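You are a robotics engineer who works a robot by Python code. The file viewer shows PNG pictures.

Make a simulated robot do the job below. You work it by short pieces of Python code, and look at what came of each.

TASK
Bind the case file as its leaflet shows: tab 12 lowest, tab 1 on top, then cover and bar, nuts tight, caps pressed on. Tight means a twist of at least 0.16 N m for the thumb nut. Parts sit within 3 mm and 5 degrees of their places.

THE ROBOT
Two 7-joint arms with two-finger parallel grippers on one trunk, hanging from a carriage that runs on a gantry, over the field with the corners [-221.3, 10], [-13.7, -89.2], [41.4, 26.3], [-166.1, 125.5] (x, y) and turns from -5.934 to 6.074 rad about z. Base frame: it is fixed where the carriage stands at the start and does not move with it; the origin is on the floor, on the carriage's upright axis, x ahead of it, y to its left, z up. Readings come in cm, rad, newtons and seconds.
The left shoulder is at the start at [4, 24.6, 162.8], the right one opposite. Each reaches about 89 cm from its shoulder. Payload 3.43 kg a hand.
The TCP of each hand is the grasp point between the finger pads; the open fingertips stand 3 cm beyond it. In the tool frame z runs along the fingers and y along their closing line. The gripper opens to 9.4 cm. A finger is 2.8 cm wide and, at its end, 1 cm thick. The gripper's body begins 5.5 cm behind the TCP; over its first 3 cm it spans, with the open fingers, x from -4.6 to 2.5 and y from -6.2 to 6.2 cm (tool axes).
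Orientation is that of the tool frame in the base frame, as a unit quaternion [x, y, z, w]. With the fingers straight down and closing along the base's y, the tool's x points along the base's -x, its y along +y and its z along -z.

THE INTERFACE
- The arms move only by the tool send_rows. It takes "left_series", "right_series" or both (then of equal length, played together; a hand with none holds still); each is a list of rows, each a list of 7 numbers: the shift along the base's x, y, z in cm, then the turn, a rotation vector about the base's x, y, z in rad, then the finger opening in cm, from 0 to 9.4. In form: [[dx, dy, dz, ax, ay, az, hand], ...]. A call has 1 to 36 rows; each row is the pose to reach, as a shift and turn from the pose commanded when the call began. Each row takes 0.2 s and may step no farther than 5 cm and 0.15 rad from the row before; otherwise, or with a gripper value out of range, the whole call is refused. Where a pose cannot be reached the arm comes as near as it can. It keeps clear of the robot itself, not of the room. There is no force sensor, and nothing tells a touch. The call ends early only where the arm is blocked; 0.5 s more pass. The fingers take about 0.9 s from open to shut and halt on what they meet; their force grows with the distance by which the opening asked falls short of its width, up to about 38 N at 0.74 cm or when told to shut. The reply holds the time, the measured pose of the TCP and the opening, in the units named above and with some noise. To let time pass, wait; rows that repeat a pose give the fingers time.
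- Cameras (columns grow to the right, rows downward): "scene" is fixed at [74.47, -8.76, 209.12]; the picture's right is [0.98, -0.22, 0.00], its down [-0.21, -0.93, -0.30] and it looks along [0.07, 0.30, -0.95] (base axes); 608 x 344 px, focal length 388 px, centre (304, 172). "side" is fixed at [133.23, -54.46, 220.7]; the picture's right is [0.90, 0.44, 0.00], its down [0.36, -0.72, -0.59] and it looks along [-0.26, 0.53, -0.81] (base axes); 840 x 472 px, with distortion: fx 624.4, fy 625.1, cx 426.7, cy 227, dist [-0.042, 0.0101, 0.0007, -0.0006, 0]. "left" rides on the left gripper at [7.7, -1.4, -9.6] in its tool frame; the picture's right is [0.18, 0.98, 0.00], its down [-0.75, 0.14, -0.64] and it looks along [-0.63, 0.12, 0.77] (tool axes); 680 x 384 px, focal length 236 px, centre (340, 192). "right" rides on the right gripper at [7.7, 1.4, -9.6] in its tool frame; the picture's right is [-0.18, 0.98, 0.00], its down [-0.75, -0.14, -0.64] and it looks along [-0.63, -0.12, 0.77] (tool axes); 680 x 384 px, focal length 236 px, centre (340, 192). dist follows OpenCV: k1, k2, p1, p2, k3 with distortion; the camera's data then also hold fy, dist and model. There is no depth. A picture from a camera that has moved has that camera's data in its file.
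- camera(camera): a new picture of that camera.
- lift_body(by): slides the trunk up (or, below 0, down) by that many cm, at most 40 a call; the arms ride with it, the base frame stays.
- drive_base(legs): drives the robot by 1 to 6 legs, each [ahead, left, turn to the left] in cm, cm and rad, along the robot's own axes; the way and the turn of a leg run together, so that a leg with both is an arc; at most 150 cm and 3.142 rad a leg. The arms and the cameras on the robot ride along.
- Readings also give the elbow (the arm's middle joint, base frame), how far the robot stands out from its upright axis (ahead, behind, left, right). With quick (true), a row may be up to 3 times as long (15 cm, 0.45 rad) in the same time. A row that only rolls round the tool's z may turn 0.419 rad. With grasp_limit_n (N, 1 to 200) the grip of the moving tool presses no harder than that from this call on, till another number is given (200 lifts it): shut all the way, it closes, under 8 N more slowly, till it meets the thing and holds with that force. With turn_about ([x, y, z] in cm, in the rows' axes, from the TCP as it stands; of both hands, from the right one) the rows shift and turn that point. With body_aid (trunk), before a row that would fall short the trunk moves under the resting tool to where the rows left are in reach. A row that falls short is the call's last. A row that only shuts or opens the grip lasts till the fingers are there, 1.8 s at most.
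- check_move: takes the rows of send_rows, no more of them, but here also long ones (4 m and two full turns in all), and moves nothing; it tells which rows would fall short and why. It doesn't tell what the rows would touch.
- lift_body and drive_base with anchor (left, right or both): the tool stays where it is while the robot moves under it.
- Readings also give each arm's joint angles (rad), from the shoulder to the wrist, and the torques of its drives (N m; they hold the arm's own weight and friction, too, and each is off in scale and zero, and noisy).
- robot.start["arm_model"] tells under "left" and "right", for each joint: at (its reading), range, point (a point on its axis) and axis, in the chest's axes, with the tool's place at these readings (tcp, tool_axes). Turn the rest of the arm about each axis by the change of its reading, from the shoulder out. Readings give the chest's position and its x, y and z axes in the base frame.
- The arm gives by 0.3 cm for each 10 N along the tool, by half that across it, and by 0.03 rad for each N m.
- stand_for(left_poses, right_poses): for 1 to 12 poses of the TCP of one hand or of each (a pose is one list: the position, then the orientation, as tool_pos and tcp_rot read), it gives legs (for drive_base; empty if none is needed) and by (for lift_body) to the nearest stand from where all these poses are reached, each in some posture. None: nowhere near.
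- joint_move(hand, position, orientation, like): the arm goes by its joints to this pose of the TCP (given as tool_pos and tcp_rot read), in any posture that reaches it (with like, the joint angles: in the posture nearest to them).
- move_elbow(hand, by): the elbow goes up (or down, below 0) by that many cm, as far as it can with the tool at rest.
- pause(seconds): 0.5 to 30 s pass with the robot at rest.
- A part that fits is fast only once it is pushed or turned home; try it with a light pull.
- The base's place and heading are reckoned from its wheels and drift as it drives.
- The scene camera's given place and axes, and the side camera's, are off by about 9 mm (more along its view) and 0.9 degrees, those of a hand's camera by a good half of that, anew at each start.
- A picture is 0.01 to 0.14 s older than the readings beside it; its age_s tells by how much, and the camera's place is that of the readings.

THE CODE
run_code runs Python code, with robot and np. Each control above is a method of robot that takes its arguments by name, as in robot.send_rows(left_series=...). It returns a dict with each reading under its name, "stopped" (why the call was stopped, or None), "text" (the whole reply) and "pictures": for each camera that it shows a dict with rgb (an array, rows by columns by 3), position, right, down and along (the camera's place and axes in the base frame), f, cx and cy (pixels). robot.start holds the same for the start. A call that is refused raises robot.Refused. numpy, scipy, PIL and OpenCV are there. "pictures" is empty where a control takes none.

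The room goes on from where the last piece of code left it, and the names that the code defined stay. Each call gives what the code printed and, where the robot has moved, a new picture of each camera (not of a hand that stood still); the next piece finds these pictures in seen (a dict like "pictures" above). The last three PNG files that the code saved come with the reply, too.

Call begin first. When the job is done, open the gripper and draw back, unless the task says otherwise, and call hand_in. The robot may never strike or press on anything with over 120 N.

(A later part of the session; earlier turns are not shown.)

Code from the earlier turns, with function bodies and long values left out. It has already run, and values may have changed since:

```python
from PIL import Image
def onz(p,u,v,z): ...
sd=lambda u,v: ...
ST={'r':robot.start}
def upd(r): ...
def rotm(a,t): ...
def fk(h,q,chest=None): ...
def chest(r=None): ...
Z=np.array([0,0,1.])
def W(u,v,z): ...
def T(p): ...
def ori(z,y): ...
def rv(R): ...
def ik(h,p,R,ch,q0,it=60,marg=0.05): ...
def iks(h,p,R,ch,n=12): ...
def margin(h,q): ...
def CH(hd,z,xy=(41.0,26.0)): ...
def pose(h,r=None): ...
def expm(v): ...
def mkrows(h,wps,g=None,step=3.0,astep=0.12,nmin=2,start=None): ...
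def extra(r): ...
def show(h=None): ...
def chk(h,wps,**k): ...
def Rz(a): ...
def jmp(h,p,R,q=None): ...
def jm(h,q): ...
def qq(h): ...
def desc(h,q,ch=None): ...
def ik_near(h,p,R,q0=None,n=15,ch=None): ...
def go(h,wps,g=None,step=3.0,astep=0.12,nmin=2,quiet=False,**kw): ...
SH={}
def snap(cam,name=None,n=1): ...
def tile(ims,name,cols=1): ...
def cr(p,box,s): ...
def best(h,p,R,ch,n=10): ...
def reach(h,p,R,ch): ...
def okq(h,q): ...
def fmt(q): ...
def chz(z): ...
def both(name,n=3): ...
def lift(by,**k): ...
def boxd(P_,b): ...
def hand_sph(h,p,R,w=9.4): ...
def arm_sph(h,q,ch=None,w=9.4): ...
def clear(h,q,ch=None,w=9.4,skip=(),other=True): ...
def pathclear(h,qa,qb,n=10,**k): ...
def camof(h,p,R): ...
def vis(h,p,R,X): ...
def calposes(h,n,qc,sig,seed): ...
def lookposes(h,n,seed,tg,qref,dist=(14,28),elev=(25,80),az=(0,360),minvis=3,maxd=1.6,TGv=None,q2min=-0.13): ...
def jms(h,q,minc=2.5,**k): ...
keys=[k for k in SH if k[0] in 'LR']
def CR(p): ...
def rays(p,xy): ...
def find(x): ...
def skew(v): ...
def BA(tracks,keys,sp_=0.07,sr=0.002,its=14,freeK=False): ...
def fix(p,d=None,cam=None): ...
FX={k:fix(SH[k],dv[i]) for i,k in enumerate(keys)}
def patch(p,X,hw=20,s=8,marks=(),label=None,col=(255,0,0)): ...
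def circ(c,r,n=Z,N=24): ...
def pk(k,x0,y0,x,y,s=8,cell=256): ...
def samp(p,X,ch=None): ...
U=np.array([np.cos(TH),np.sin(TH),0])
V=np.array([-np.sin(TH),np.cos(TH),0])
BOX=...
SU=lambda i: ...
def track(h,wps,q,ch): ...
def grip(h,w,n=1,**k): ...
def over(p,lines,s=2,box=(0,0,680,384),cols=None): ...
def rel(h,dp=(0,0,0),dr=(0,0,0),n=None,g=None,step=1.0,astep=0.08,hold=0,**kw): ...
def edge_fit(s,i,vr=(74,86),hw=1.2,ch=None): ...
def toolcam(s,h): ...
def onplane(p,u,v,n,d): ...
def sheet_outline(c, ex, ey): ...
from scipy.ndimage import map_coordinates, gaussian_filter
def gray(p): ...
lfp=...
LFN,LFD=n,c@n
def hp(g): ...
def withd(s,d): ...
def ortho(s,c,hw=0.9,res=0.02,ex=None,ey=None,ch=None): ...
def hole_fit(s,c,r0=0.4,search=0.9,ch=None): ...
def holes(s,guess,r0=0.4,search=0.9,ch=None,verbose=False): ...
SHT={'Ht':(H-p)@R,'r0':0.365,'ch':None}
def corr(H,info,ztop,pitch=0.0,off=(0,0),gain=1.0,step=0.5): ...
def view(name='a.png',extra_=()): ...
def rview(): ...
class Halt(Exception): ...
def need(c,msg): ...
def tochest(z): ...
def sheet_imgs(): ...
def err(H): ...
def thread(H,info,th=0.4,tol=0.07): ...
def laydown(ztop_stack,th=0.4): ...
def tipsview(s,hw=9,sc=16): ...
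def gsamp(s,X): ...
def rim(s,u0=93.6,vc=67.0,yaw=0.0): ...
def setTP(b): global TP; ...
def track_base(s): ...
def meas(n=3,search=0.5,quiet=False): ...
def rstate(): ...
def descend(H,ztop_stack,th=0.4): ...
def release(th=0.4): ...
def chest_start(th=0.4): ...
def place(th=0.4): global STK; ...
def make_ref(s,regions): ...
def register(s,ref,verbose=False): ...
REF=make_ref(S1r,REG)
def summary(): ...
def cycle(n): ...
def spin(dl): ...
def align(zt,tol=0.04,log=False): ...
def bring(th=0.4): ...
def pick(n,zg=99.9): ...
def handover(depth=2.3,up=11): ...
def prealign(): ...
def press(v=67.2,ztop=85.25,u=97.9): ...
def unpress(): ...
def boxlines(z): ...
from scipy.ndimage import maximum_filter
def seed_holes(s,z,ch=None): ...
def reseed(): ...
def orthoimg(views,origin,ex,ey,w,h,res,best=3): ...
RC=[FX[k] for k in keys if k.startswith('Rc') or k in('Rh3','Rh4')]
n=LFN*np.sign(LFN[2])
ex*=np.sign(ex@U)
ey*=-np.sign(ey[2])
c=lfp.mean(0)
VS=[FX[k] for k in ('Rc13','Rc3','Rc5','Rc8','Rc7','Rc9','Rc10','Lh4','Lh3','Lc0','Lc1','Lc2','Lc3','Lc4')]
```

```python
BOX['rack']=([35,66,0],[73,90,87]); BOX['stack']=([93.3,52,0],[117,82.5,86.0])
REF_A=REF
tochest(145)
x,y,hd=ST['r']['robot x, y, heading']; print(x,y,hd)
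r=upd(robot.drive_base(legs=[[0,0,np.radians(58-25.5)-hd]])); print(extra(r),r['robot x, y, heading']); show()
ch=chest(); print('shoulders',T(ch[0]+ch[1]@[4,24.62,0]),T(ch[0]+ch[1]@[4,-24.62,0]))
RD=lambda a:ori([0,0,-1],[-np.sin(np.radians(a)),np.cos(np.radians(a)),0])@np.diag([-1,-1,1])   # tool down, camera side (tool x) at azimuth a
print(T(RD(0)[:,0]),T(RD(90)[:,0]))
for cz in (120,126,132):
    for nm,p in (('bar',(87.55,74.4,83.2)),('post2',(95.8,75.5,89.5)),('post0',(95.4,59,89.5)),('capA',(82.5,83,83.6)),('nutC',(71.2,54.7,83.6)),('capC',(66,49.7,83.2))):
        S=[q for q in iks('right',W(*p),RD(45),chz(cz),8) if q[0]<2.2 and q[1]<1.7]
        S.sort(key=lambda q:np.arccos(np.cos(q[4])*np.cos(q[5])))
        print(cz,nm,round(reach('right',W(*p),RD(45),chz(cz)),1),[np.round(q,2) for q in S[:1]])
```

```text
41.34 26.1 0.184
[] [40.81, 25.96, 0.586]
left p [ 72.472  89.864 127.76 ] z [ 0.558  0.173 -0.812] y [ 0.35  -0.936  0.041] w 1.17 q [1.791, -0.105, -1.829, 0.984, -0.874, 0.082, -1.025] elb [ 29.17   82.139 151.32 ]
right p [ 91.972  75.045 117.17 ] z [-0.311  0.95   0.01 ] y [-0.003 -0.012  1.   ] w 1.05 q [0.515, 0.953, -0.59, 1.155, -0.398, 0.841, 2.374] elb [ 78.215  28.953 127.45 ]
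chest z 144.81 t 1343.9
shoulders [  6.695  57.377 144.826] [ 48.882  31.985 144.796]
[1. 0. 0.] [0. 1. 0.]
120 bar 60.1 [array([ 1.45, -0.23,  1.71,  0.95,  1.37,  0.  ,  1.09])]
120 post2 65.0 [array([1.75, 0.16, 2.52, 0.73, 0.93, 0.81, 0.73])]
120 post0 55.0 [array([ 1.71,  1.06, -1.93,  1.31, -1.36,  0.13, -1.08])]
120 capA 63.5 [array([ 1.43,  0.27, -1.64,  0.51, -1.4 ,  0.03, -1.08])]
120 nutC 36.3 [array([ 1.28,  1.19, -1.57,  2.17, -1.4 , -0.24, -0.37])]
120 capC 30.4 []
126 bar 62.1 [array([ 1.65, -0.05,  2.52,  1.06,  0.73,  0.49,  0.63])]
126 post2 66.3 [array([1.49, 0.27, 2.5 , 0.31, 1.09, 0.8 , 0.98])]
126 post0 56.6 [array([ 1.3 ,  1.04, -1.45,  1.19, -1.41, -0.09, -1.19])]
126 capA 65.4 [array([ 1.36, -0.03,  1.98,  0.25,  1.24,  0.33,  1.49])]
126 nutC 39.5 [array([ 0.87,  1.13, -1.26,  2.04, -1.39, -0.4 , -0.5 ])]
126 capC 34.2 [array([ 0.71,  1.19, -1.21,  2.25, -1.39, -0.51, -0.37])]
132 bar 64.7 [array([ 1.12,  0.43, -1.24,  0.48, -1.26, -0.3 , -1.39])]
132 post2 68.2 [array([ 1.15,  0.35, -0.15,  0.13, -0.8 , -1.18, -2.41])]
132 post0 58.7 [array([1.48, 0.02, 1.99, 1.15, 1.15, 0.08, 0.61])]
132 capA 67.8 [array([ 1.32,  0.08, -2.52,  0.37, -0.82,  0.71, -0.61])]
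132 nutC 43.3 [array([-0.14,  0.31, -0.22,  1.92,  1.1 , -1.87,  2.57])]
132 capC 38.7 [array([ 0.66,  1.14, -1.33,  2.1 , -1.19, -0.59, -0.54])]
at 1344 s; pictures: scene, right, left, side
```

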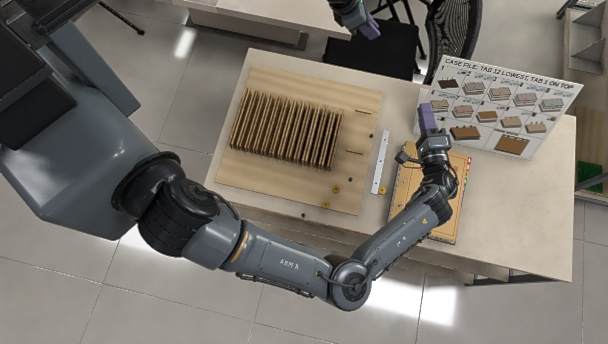

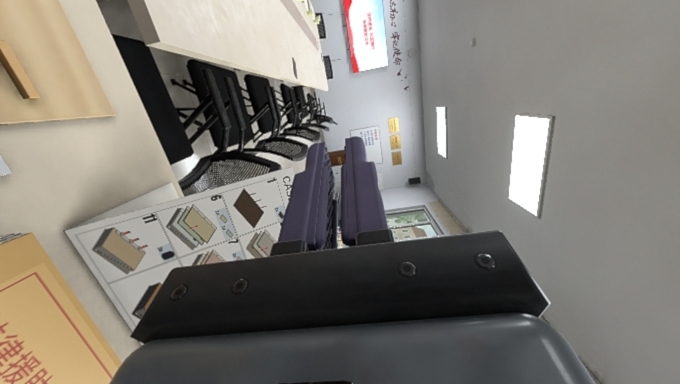

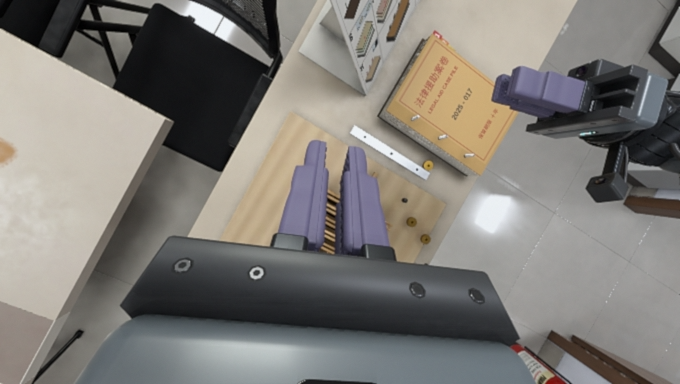

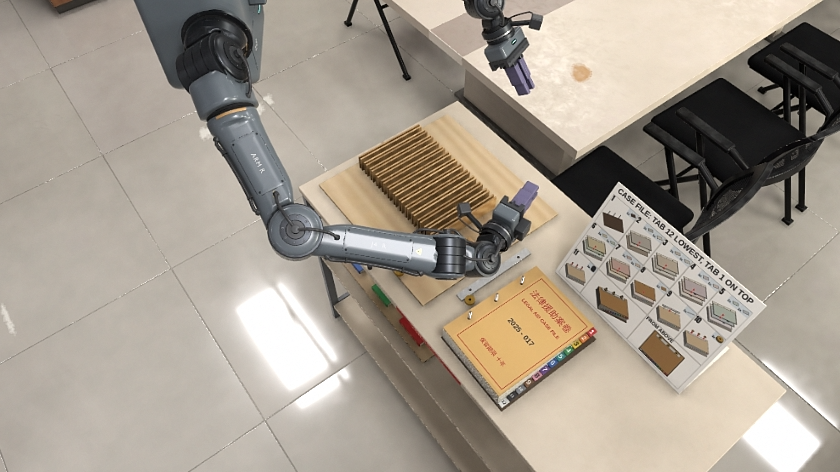

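```python
import inspect
print(BOX)
show('left');show('right')
print(ST['r'].keys())
s=robot.camera(camera='side'); s2=robot.camera(camera='scene')
from PIL import Image
Image.fromarray(s['pictures']['side']['rgb']).resize((1680,944),Image.LANCZOS).save('side.png')
Image.fromarray(s2['pictures']['scene']['rgb']).resize((1216,688),Image.LANCZOS).save('scene.png')
```

```text
{'table': ([29, 48.3, 0], [158, 113, 80.2]), 'small': ([62, 48.5, 0], [92, 85, 82]), 'rack': ([35, 66, 0], [73, 90, 87]), 'posts': ([95, 58.3, 0], [96.4, 76, 89]), 'lf1': ([96, 86, 0], [139, 103, 88]), 'lf2': ([96, 91, 0], [139, 103, 97]), 'lf3': ([96, 96, 0], [139, 104, 107]), 'stack': ([93.3, 52, 0], [117, 82.5, 86.0])}
left p [ 72.472  89.864 127.76 ] z [ 0.558  0.173 -0.812] y [ 0.35  -0.936  0.041] w 1.17 q [1.791, -0.105, -1.829, 0.984, -0.874, 0.082, -1.025] elb [ 29.17   82.139 151.32 ]
chest z 144.81 t 1343.9
right p [ 91.972  75.045 117.17 ] z [-0.311  0.95   0.01 ] y [-0.003 -0.012  1.   ] w 1.05 q [0.515, 0.953, -0.59, 1.155, -0.398, 0.841, 2.374] elb [ 78.215  28.953 127.45 ]
chest z 144.81 t 1343.9
dict_keys(['stopped', 'text', 'clock', 'left_tool_pos', 'left_tcp_rot', 'left_width', 'left_joint angles', 'left_joint torques', 'left_elbow', 'right_tool_pos', 'right_tcp_rot', 'right_width', 'right_joint angles', 'right_joint torques', 'right_elbow', 'trunk travel left (down, up)', 'robot x, y, heading', 'stands out', 'chest position', 'chest axes', 'pictures'])
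at 1344 s; pictures: side.png, scene.png
```

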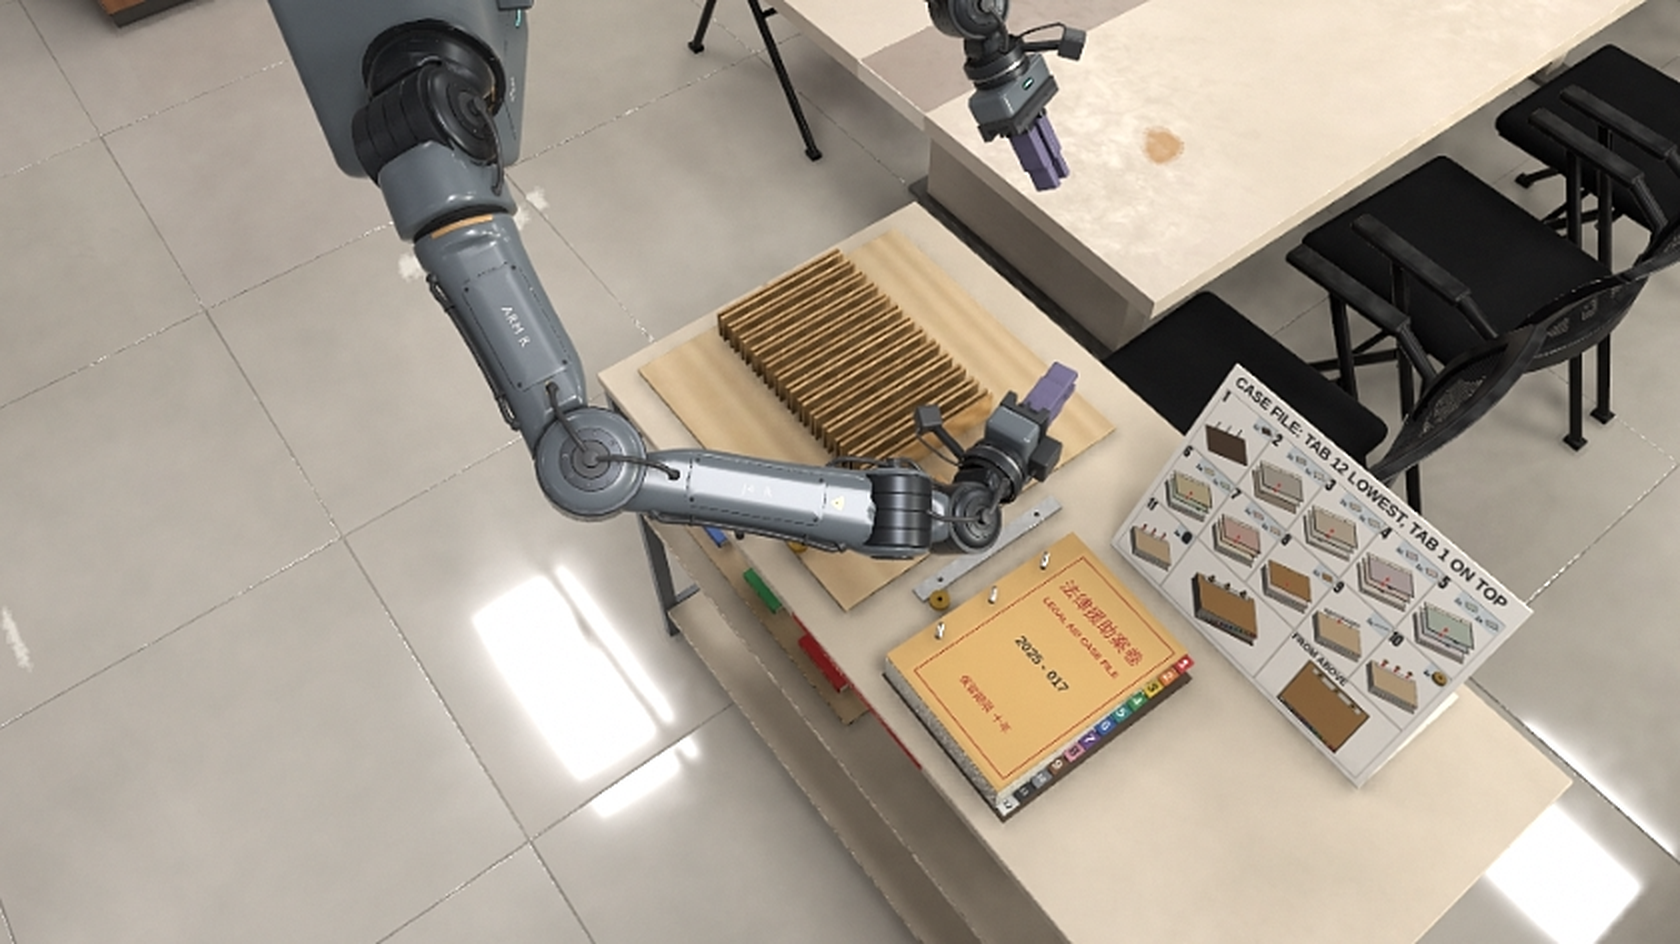

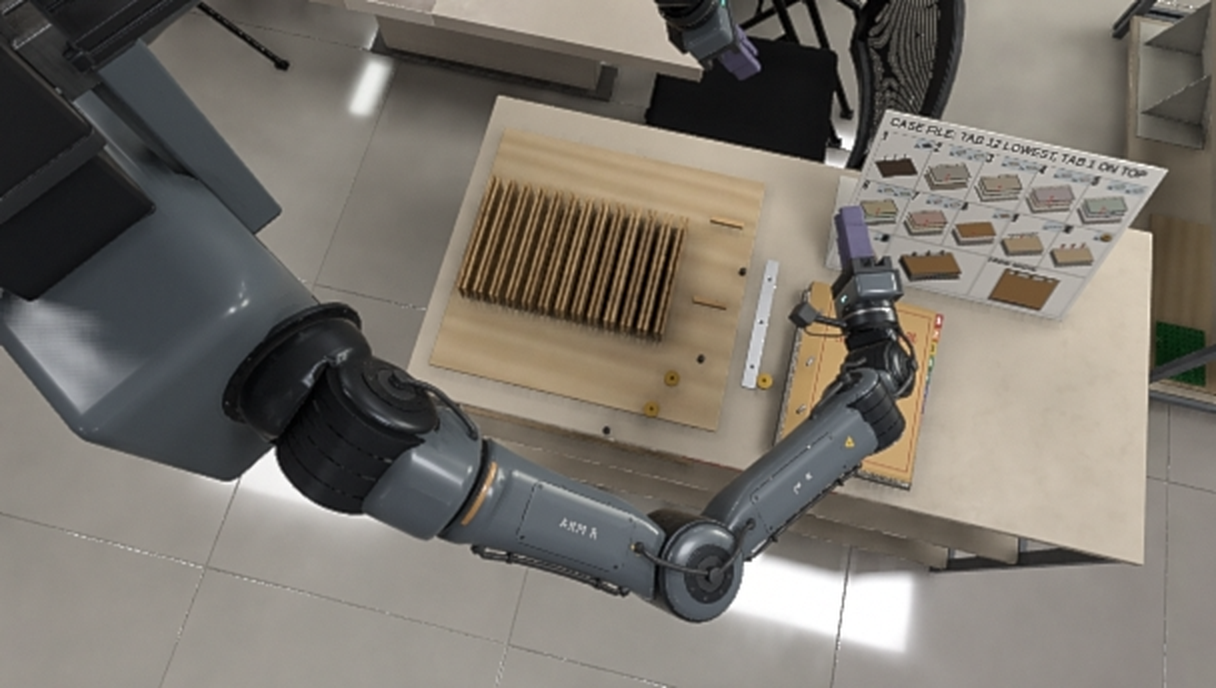

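```python
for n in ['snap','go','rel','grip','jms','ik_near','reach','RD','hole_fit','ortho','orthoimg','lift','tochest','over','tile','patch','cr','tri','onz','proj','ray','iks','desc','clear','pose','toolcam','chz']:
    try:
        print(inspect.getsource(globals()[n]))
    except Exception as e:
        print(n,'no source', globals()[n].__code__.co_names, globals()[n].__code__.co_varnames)
print(pose('right'))
print(RD(0)); print(RD(90))
print(robot.start['arm_model']['right'])
print(ST['r']['right_joint torques'])
print(list(SH.keys())[-30:])
s=snap('right'); print(type(s), s.keys() if hasattr(s,'keys') else None)
```

```text
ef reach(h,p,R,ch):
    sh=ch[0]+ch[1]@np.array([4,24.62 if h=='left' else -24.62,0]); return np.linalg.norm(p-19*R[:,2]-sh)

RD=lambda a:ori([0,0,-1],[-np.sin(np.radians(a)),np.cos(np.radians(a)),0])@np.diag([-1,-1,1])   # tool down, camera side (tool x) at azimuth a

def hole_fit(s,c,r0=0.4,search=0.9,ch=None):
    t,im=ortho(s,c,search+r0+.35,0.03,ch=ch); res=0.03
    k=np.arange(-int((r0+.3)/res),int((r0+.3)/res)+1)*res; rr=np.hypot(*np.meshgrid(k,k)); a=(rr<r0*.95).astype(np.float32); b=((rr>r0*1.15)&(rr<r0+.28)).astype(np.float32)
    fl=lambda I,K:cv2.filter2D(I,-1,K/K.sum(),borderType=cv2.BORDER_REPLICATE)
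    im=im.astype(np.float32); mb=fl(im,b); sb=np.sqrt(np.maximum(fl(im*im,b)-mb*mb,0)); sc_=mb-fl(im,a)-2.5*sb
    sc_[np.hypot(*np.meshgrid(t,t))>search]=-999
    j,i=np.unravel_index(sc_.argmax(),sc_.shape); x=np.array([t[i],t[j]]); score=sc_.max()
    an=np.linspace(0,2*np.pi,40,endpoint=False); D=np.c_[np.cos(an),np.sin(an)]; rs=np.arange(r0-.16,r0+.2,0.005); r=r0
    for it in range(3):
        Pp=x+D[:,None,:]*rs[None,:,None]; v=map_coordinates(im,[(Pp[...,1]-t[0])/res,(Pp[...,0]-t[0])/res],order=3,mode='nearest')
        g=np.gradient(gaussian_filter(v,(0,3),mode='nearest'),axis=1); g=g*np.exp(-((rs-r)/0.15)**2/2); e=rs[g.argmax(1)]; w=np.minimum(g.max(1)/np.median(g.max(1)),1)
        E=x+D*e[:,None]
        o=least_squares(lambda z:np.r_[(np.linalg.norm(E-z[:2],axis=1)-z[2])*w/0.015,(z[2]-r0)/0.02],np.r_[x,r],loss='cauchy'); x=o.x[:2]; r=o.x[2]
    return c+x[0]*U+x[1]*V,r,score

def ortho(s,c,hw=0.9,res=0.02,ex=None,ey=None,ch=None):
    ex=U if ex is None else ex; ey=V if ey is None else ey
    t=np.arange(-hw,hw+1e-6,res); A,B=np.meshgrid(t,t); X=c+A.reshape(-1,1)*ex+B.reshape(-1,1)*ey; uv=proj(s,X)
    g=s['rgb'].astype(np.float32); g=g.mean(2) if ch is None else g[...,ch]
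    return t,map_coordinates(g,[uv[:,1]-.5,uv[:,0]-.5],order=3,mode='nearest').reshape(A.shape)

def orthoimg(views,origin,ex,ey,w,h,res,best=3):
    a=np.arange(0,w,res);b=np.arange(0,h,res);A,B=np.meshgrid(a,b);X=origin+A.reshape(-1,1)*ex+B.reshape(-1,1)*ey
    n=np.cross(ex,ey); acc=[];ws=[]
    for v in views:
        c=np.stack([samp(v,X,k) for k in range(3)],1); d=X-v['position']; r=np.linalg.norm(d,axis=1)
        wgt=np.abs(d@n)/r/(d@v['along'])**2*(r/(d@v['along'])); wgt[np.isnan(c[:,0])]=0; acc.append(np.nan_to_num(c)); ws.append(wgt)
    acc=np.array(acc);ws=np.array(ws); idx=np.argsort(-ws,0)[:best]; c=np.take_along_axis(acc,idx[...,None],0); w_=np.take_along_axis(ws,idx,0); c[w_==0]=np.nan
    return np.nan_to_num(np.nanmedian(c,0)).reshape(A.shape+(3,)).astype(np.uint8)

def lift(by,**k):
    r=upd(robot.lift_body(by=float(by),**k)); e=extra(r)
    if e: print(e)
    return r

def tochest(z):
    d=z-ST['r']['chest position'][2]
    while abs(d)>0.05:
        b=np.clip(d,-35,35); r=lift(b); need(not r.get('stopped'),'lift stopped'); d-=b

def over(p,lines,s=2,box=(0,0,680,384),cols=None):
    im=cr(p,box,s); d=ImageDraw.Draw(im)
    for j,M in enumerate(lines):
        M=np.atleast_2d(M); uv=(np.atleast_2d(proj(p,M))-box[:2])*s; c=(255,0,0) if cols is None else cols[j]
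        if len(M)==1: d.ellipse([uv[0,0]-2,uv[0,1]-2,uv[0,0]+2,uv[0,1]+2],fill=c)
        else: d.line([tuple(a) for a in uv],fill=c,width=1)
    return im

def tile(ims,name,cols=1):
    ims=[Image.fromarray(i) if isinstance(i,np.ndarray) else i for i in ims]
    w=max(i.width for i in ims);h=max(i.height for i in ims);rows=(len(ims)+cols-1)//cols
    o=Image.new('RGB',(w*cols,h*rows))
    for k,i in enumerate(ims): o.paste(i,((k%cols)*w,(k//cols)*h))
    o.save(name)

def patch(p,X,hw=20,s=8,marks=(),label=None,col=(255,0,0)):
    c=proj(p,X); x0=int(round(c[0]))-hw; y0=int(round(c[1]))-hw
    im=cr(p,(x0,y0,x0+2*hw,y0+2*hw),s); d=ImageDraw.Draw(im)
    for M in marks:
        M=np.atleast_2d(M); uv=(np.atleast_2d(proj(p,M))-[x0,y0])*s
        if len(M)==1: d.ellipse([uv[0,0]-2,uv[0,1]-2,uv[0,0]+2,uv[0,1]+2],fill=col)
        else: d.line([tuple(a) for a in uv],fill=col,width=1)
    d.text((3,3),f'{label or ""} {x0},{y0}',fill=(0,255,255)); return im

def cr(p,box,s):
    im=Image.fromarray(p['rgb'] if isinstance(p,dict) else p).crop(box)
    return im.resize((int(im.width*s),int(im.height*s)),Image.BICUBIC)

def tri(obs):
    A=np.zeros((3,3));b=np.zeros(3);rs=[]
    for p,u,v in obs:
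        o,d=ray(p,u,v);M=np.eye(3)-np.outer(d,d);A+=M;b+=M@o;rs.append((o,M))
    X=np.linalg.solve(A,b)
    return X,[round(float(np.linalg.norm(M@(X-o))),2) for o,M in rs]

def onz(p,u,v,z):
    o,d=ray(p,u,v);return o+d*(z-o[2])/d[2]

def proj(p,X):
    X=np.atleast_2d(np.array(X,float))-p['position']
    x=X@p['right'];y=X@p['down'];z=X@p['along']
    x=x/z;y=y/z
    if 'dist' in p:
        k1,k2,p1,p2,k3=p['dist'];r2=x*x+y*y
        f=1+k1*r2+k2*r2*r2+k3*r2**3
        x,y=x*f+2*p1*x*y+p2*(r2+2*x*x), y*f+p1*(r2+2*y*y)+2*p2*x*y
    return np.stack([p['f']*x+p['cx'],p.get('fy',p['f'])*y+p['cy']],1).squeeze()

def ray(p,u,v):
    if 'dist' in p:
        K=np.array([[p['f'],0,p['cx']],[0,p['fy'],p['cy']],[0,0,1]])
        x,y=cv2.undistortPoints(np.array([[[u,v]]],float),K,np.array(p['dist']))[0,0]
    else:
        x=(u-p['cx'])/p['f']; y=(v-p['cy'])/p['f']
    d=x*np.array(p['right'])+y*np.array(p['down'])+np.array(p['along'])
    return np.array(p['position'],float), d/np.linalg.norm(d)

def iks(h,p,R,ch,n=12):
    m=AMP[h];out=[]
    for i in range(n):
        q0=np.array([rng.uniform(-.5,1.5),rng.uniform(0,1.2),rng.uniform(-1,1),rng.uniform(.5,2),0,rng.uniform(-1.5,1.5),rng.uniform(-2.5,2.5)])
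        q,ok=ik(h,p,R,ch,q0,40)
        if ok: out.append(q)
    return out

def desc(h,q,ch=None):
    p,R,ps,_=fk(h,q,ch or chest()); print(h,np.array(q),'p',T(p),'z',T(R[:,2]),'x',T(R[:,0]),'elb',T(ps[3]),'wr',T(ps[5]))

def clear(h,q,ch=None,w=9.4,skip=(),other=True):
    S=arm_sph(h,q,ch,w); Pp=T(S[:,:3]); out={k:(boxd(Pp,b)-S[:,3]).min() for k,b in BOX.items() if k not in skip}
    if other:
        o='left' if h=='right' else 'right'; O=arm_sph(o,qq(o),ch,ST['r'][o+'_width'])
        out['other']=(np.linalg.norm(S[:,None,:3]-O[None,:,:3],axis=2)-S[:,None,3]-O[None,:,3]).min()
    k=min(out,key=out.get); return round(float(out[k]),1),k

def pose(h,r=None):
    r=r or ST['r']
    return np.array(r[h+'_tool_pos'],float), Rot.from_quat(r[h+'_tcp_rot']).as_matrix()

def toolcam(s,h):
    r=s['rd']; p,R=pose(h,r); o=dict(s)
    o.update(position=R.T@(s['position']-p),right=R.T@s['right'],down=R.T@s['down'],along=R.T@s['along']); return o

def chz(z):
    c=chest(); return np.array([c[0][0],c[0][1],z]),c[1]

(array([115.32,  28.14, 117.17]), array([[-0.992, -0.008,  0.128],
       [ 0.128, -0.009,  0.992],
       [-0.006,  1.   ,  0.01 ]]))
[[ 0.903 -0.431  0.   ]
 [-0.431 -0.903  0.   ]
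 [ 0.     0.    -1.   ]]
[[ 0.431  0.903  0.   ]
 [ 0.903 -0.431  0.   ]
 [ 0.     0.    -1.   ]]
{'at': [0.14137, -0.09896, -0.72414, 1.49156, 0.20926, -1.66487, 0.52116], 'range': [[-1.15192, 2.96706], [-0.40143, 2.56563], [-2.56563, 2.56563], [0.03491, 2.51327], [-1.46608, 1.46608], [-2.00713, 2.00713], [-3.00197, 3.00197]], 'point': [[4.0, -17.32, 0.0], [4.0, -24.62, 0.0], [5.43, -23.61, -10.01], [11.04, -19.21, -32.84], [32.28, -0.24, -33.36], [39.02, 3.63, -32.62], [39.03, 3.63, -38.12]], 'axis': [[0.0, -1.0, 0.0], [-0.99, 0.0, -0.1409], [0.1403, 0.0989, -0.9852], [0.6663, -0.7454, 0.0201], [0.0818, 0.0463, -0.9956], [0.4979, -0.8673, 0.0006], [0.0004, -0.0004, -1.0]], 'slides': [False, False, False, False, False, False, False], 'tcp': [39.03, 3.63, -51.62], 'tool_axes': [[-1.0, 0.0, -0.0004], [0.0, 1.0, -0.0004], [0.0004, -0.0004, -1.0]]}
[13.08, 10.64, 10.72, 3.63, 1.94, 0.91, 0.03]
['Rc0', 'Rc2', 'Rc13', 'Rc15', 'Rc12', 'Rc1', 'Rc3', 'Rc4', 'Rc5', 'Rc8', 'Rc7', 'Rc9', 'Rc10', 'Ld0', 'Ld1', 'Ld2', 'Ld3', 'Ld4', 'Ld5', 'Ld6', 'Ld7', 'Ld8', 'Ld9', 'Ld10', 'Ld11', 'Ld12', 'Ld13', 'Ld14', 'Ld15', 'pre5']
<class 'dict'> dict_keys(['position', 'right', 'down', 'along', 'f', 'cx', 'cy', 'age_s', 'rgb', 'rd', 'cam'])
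at 1344 s; pictures: scene, side
```

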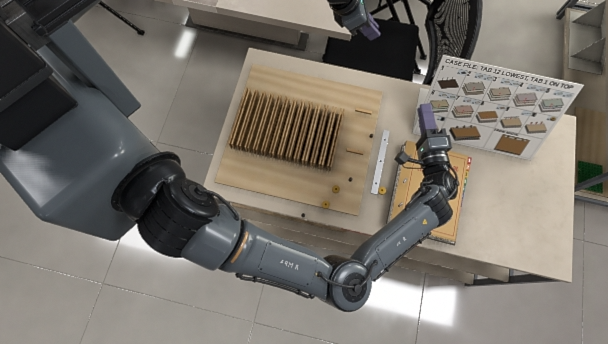

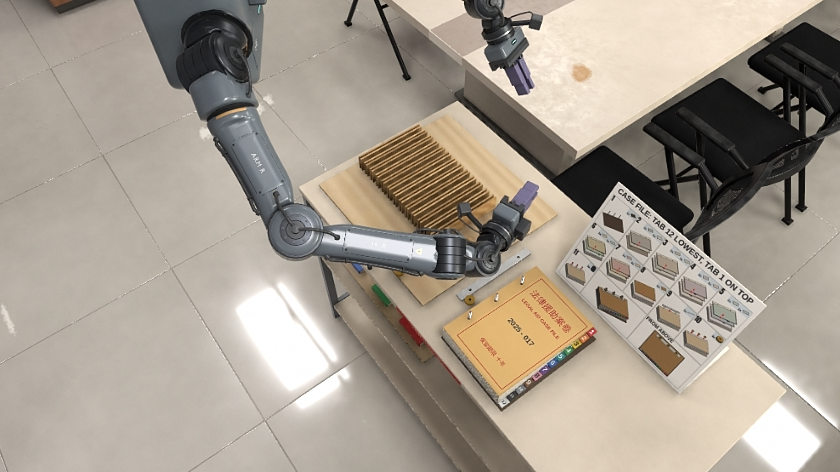

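```python
for az in (90,-90):
  for (u,v,z) in [(88,72,117),(88,72,110),(88,72,104)]:
    for q0 in ([1.4,1.05,-1.6,1.25,-1.3,0,-1.9 if az==90 else 1.25],[0.9,0.5,-0.8,1.0,-0.5,-0.8,-1.9 if az==90 else 1.25]):
        q,ok=ik('right',W(u,v,z),RD(az),chest(),q0,100)
        print(az,z,ok,np.round(q,2),np.round(min(margin('right',q)),2),clear('right',q,chz(124)),pathclear('right',qq('right'),q), T(fk('right',q,chest())[2][3]).round(0))
```

```text
Traceback (most recent call last):
  File "code89", line 5, in <module>
    print(az,z,ok,np.round(q,2),np.round(min(margin('right',q)),2),clear('right',q,chz(124)),pathclear('right',qq('right'),q), T(fk('right',q,chest())[2][3]).round(0))
                                         ~~~^^^^^^^^^^^^^^^^^^^
TypeError: 'numpy.float64' object is not iterable
at 1344 s; pictures: none, as the robot has not moved
```

```python
for az in (90,-90):
  for (u,v,z) in [(88,72,117),(88,72,110),(88,72,104)]:
    for q0 in ([1.4,1.05,-1.6,1.25,-1.3,0,-1.9 if az==90 else 1.25],[0.9,0.5,-0.8,1.0,-0.5,-0.8,-1.9 if az==90 else 1.25]):
        q,ok=ik('right',W(u,v,z),RD(az),chest(),q0,100)
        print(az,z,ok,np.round(q,2),np.round(margin('right',q),2),clear('right',q,chz(134)),pathclear('right',qq('right'),q), T(fk('right',q,chest())[2][3]).round(0))
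```

```text
90 117 True [ 1.71  0.73 -1.88  1.19 -1.41  0.18 -1.65] 0.06 (13.2, 'other') (9.1, 'other') [ 80.  45. 148.]
90 117 True [ 1.73  0.72 -1.92  1.19 -1.39  0.2  -1.64] 0.08 (13.2, 'other') (8.9, 'other') [ 80.  45. 148.]
90 110 True [ 1.45  0.72 -1.61  1.08 -1.42 -0.02 -1.75] 0.05 (7.3, 'posts') (13.4, 'lf3') [ 80.  45. 141.]
90 110 True [ 1.45  0.72 -1.62  1.08 -1.41 -0.02 -1.75] 0.05 (7.3, 'posts') (13.4, 'lf3') [ 80.  45. 141.]
90 104 True [ 1.36  0.67 -1.65  0.99 -1.3  -0.02 -1.79] 0.17 (1.8, 'posts') (10.7, 'posts') [ 79.  46. 138.]
90 104 True [ 1.22  0.66 -1.34  0.92 -1.41 -0.23 -1.9 ] 0.05 (1.8, 'posts') (10.4, 'posts') [ 79.  46. 136.]
-90 117 True [ 1.71  0.73 -1.88  1.18 -1.41  0.18  1.49] 0.06 (13.4, 'other') (8.3, 'other') [ 80.  45. 148.]
-90 117 True [ 1.73  0.72 -1.92  1.19 -1.39  0.2   1.5 ] 0.08 (13.4, 'other') (8.0, 'other') [ 80.  45. 148.]
-90 110 True [ 1.45  0.71 -1.62  1.08 -1.42 -0.02  1.39] 0.05 (7.3, 'posts') (12.9, 'other') [ 80.  45. 141.]
-90 110 True [ 1.45  0.71 -1.62  1.08 -1.41 -0.02  1.39] 0.05 (7.3, 'posts') (12.8, 'other') [ 80.  45. 141.]
-90 104 True [ 1.36  0.67 -1.65  0.98 -1.3  -0.02  1.35] 0.17 (1.8, 'posts') (10.7, 'posts') [ 79.  46. 138.]
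-90 104 True [ 1.22  0.66 -1.34  0.92 -1.41 -0.23  1.24] 0.05 (1.8, 'posts') (10.1, 'posts') [ 79.  46. 136.]
at 1344 s; pictures: none, as the robot has not moved
```

```python
def fam(h,p,R,ch,n=60):
    S=iks(h,p,R,ch,n); S.sort(key=lambda q:q[2]); out=[]
    for q in S:
        if not out or np.abs(q-out[-1]).max()>0.15: out.append(q)
    return out
for (u,v,z,c) in [(95.6,67.2,92,126),(95.6,67.2,92,134),(87.5,70.3,83.1,122)]:
    print('--',u,v,z,c,round(reach('right',W(u,v,z),RD(-90),chz(c)),1))
    for q in fam('right',W(u,v,z),RD(-90),chz(c)):
        print(np.round(q,2),np.round(margin('right',q),2),T(fk('right',q,chz(c))[2][3]).round(0))
```

```text
-- 95.6 67.2 92 126 60.4
[ 1.52  0.78 -1.76  0.92 -1.37  0.11  1.19] 0.1 [ 81.  43. 124.]
[ 0.67  0.33  0.02  1.17  0.71 -1.96 -1.44] 0.05 [ 70.  45. 103.]
[ 0.65  0.31  0.09  1.21  0.53 -1.94 -1.31] 0.06 [ 69.  45. 102.]
[ 0.64  0.28  0.16  1.23  0.35 -1.93 -1.17] 0.08 [ 69.  45. 102.]
[ 0.63  0.24  0.28  1.25  0.07 -1.92 -0.97] 0.08 [ 68.  46. 101.]
[ 0.67  0.19  0.45  1.22 -0.41 -1.93 -0.62] 0.07 [ 67.  47. 102.]
[ 0.7   0.17  0.52  1.2  -0.58 -1.95 -0.5 ] 0.06 [ 67.  48. 102.]
[1.76 0.05 2.28 1.09 0.99 0.48 2.95] 0.05 [ 70.  58. 130.]
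[1.86 0.13 2.52 1.17 0.71 0.61 2.74] 0.05 [ 71.  57. 133.]
-- 95.6 67.2 92 134 62.9
[ 1.26  0.69 -1.45  0.69 -1.33 -0.09  1.  ] 0.13 [ 79.  45. 126.]
[ 1.2   0.67 -1.26  0.64 -1.38 -0.23  0.93] 0.09 [ 79.  45. 125.]
[ 1.14  0.66 -1.07  0.61 -1.41 -0.37  0.86] 0.05 [ 79.  45. 124.]
[ 0.71  0.23  0.1   0.91  0.98 -1.7  -1.75] 0.31 [ 68.  48. 111.]
[ 0.64  0.23  0.16  1.03  0.62 -1.72 -1.42] 0.28 [ 67.  46. 109.]
[ 0.59  0.22  0.3   1.1   0.03 -1.73 -0.94] 0.28 [ 67.  45. 108.]
[ 0.8   0.39  0.32  0.7  -1.32 -1.55  0.28] 0.15 [ 73.  45. 114.]
[ 0.59  0.22  0.33  1.1  -0.07 -1.73 -0.87] 0.28 [ 67.  45. 108.]
[ 0.6   0.22  0.38  1.09 -0.28 -1.73 -0.7 ] 0.28 [ 67.  45. 109.]
[ 0.63  0.23  0.44  1.04 -0.58 -1.73 -0.45] 0.28 [ 68.  46. 109.]
[ 0.74  0.32  0.44  0.82 -1.15 -1.66  0.08] 0.31 [ 71.  46. 112.]
[ 0.64  0.23  0.45  1.02 -0.66 -1.72 -0.38] 0.28 [ 68.  46. 110.]
[ 0.72  0.3   0.46  0.86 -1.08 -1.68  0.  ] 0.33 [ 71.  46. 112.]
[ 0.66  0.25  0.47  0.98 -0.79 -1.72 -0.27] 0.29 [ 69.  46. 110.]
[ 0.7   0.28  0.47  0.89 -1.02 -1.69 -0.06] 0.31 [ 70.  46. 111.]
[ 0.67  0.25  0.47  0.97 -0.83 -1.71 -0.24] 0.29 [ 69.  46. 110.]
[ 1.26  0.05  1.42  0.62  1.4  -0.31 -2.73] 0.07 [ 70.  57. 124.]
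[1.6  0.11 2.37 0.95 0.88 0.46 2.95] 0.05 [ 71.  57. 133.]
[1.65 0.15 2.52 1.   0.73 0.54 2.82] 0.05 [ 72.  57. 134.]
-- 87.5 70.3 83.1 122 58.0
[ 1.4   0.75 -1.68  1.13 -1.32 -0.02  1.42] 0.15 [ 81.  44. 117.]
[ 1.32  0.75 -1.52  1.11 -1.38 -0.11  1.37] 0.08 [ 80.  43. 115.]
[ 0.57  0.27 -0.17  1.25  0.97 -1.96 -1.47] 0.05 [67. 45. 96.]
[ 0.53  0.23 -0.07  1.31  0.73 -1.92 -1.3 ] 0.08 [65. 45. 95.]
[ 0.51  0.2   0.02  1.34  0.52 -1.9  -1.15] 0.1 [64. 45. 94.]
[ 0.49  0.16  0.09  1.37  0.32 -1.89 -1.  ] 0.11 [64. 45. 94.]
[ 0.49  0.14  0.16  1.38  0.13 -1.89 -0.88] 0.12 [63. 45. 94.]
[ 0.5   0.1   0.24  1.38 -0.08 -1.89 -0.73] 0.12 [62. 46. 94.]
[ 0.51  0.08  0.32  1.37 -0.29 -1.89 -0.58] 0.12 [62. 46. 94.]
[ 0.55  0.04  0.44  1.33 -0.61 -1.91 -0.36] 0.1 [62. 48. 95.]
[ 0.62  0.01  0.56  1.26 -0.94 -1.95 -0.12] 0.05 [62. 49. 96.]
[ 1.38 -0.28  1.63  1.1   1.39 -0.12 -2.94] 0.07 [ 61.  63. 115.]
at 1344 s; pictures: none, as the robot has not moved
```

```python
QD=np.array([1.6,0.8,-2.05,1.1,-1.15,0.25,1.4])
p=W(88,70,108); q,ok=ik('right',p,RD(-90),chest(),QD,100); print(ok,q.round(2),margin('right',q)); print(pathclear('right',qq('right'),q,n=20))
need(ok,'ik')
if jms('right',q,minc=5):
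    grip('right',5.0)
    tochest(132)
    show('right')
    s=snap('right','B0',2)
    bar=[W(87.55+a*1.125,v,80.5) for a,v in [(-1,62.4),(1,62.4),(1,86.5),(-1,86.5),(-1,62.4)]]
    over(s,[np.array(bar),circ(W(89.75,64.05,81.13),1.275)]+[W(*t) for t in [(95.42,58.92,88.92),(95.61,67.21,88.92),(95.80,75.51,88.92)]],2).save('a.png')
```

```text
True [ 1.61  0.74 -2.02  1.22 -1.19  0.17  1.53] 0.2790437695482866
(10.9, 'other')
right p [88.    69.993 94.68 ] z [-0.002  0.004 -1.   ] y [-1.    -0.003  0.002] w 5.02 q [1.532, 0.757, -1.89, 1.185, -1.237, 0.105, 1.475] elb [ 80.972  43.729 130.15 ]
chest z 132.17 t 1350.7
at 1351 s; pictures: scene, right, left, side, a.png
```

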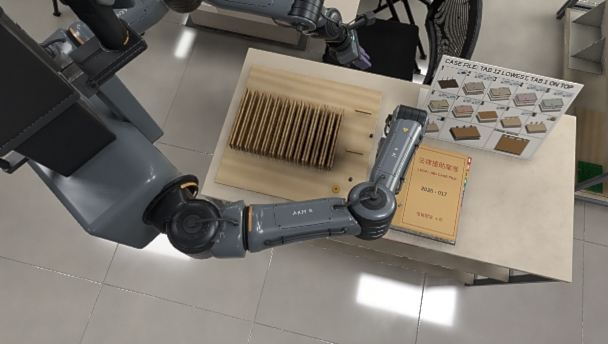

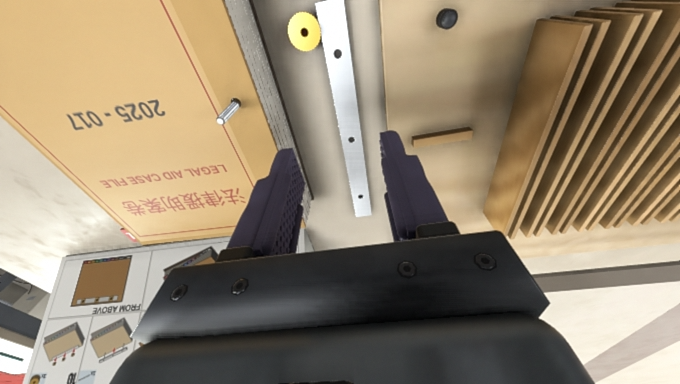

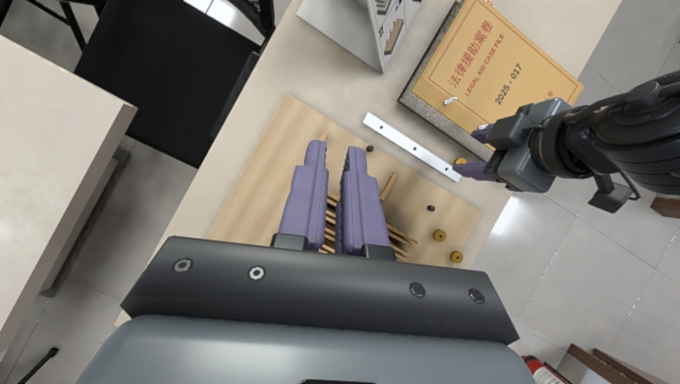

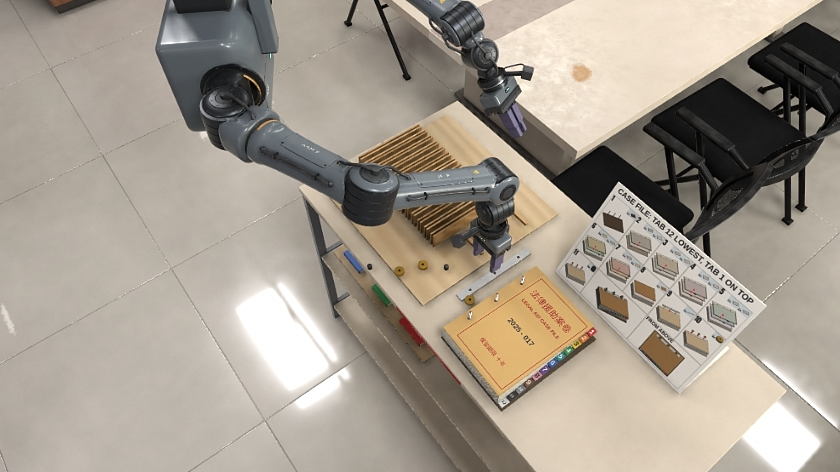

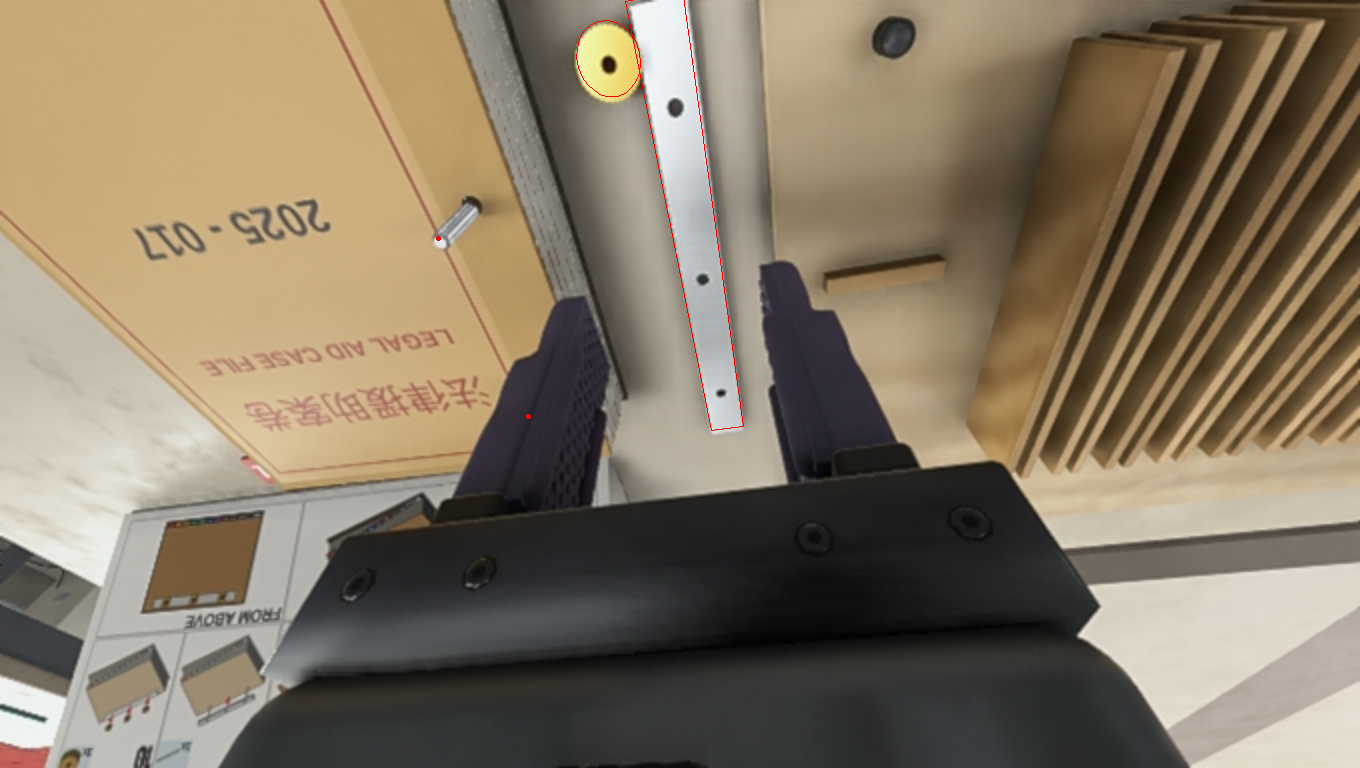

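```python
grip('right',4.0)
tochest(126)
def gv(u,v,z,az,name,n=2,h='right'):
    r=go(h,(W(u,v,z),RD(az)),step=2.5,astep=0.14); need(ST['ok'],'move'); return snap(h,name,n)
ims=[]
for i,(u,v,z,az) in enumerate([(87.5,70,88.5,-90),(87.5,65,88.5,-90),(87.5,61,88.5,-90),(86,62,90,-135),(86,64,90,-180)]):
    s=gv(u,v,z,az,f'B{i+1}')
    ims.append(patch(s,W(89.5,64.2,81),hw=45,s=5,marks=[circ(W(89.75,64.05,81.13),1.275)],label=str(i+1)))
tile(ims,'a.png',3)
tile([cr(SH['B1'],(0,0,680,384),2),cr(SH['B5'],(0,0,680,384),2)],'b.png')
show('right')
```

```text
right p [86.076 63.968 90.11 ] z [ 0.001  0.004 -1.   ] y [-0.042  0.999  0.004] w 4.05 q [1.285, 0.981, -1.421, 1.454, -1.457, -0.145, 3.011] elb [ 81.981  35.945 120.45 ]
chest z 125.94 t 1361.5
at 1361 s; pictures: scene, right, left, side, a.png, b.png
```

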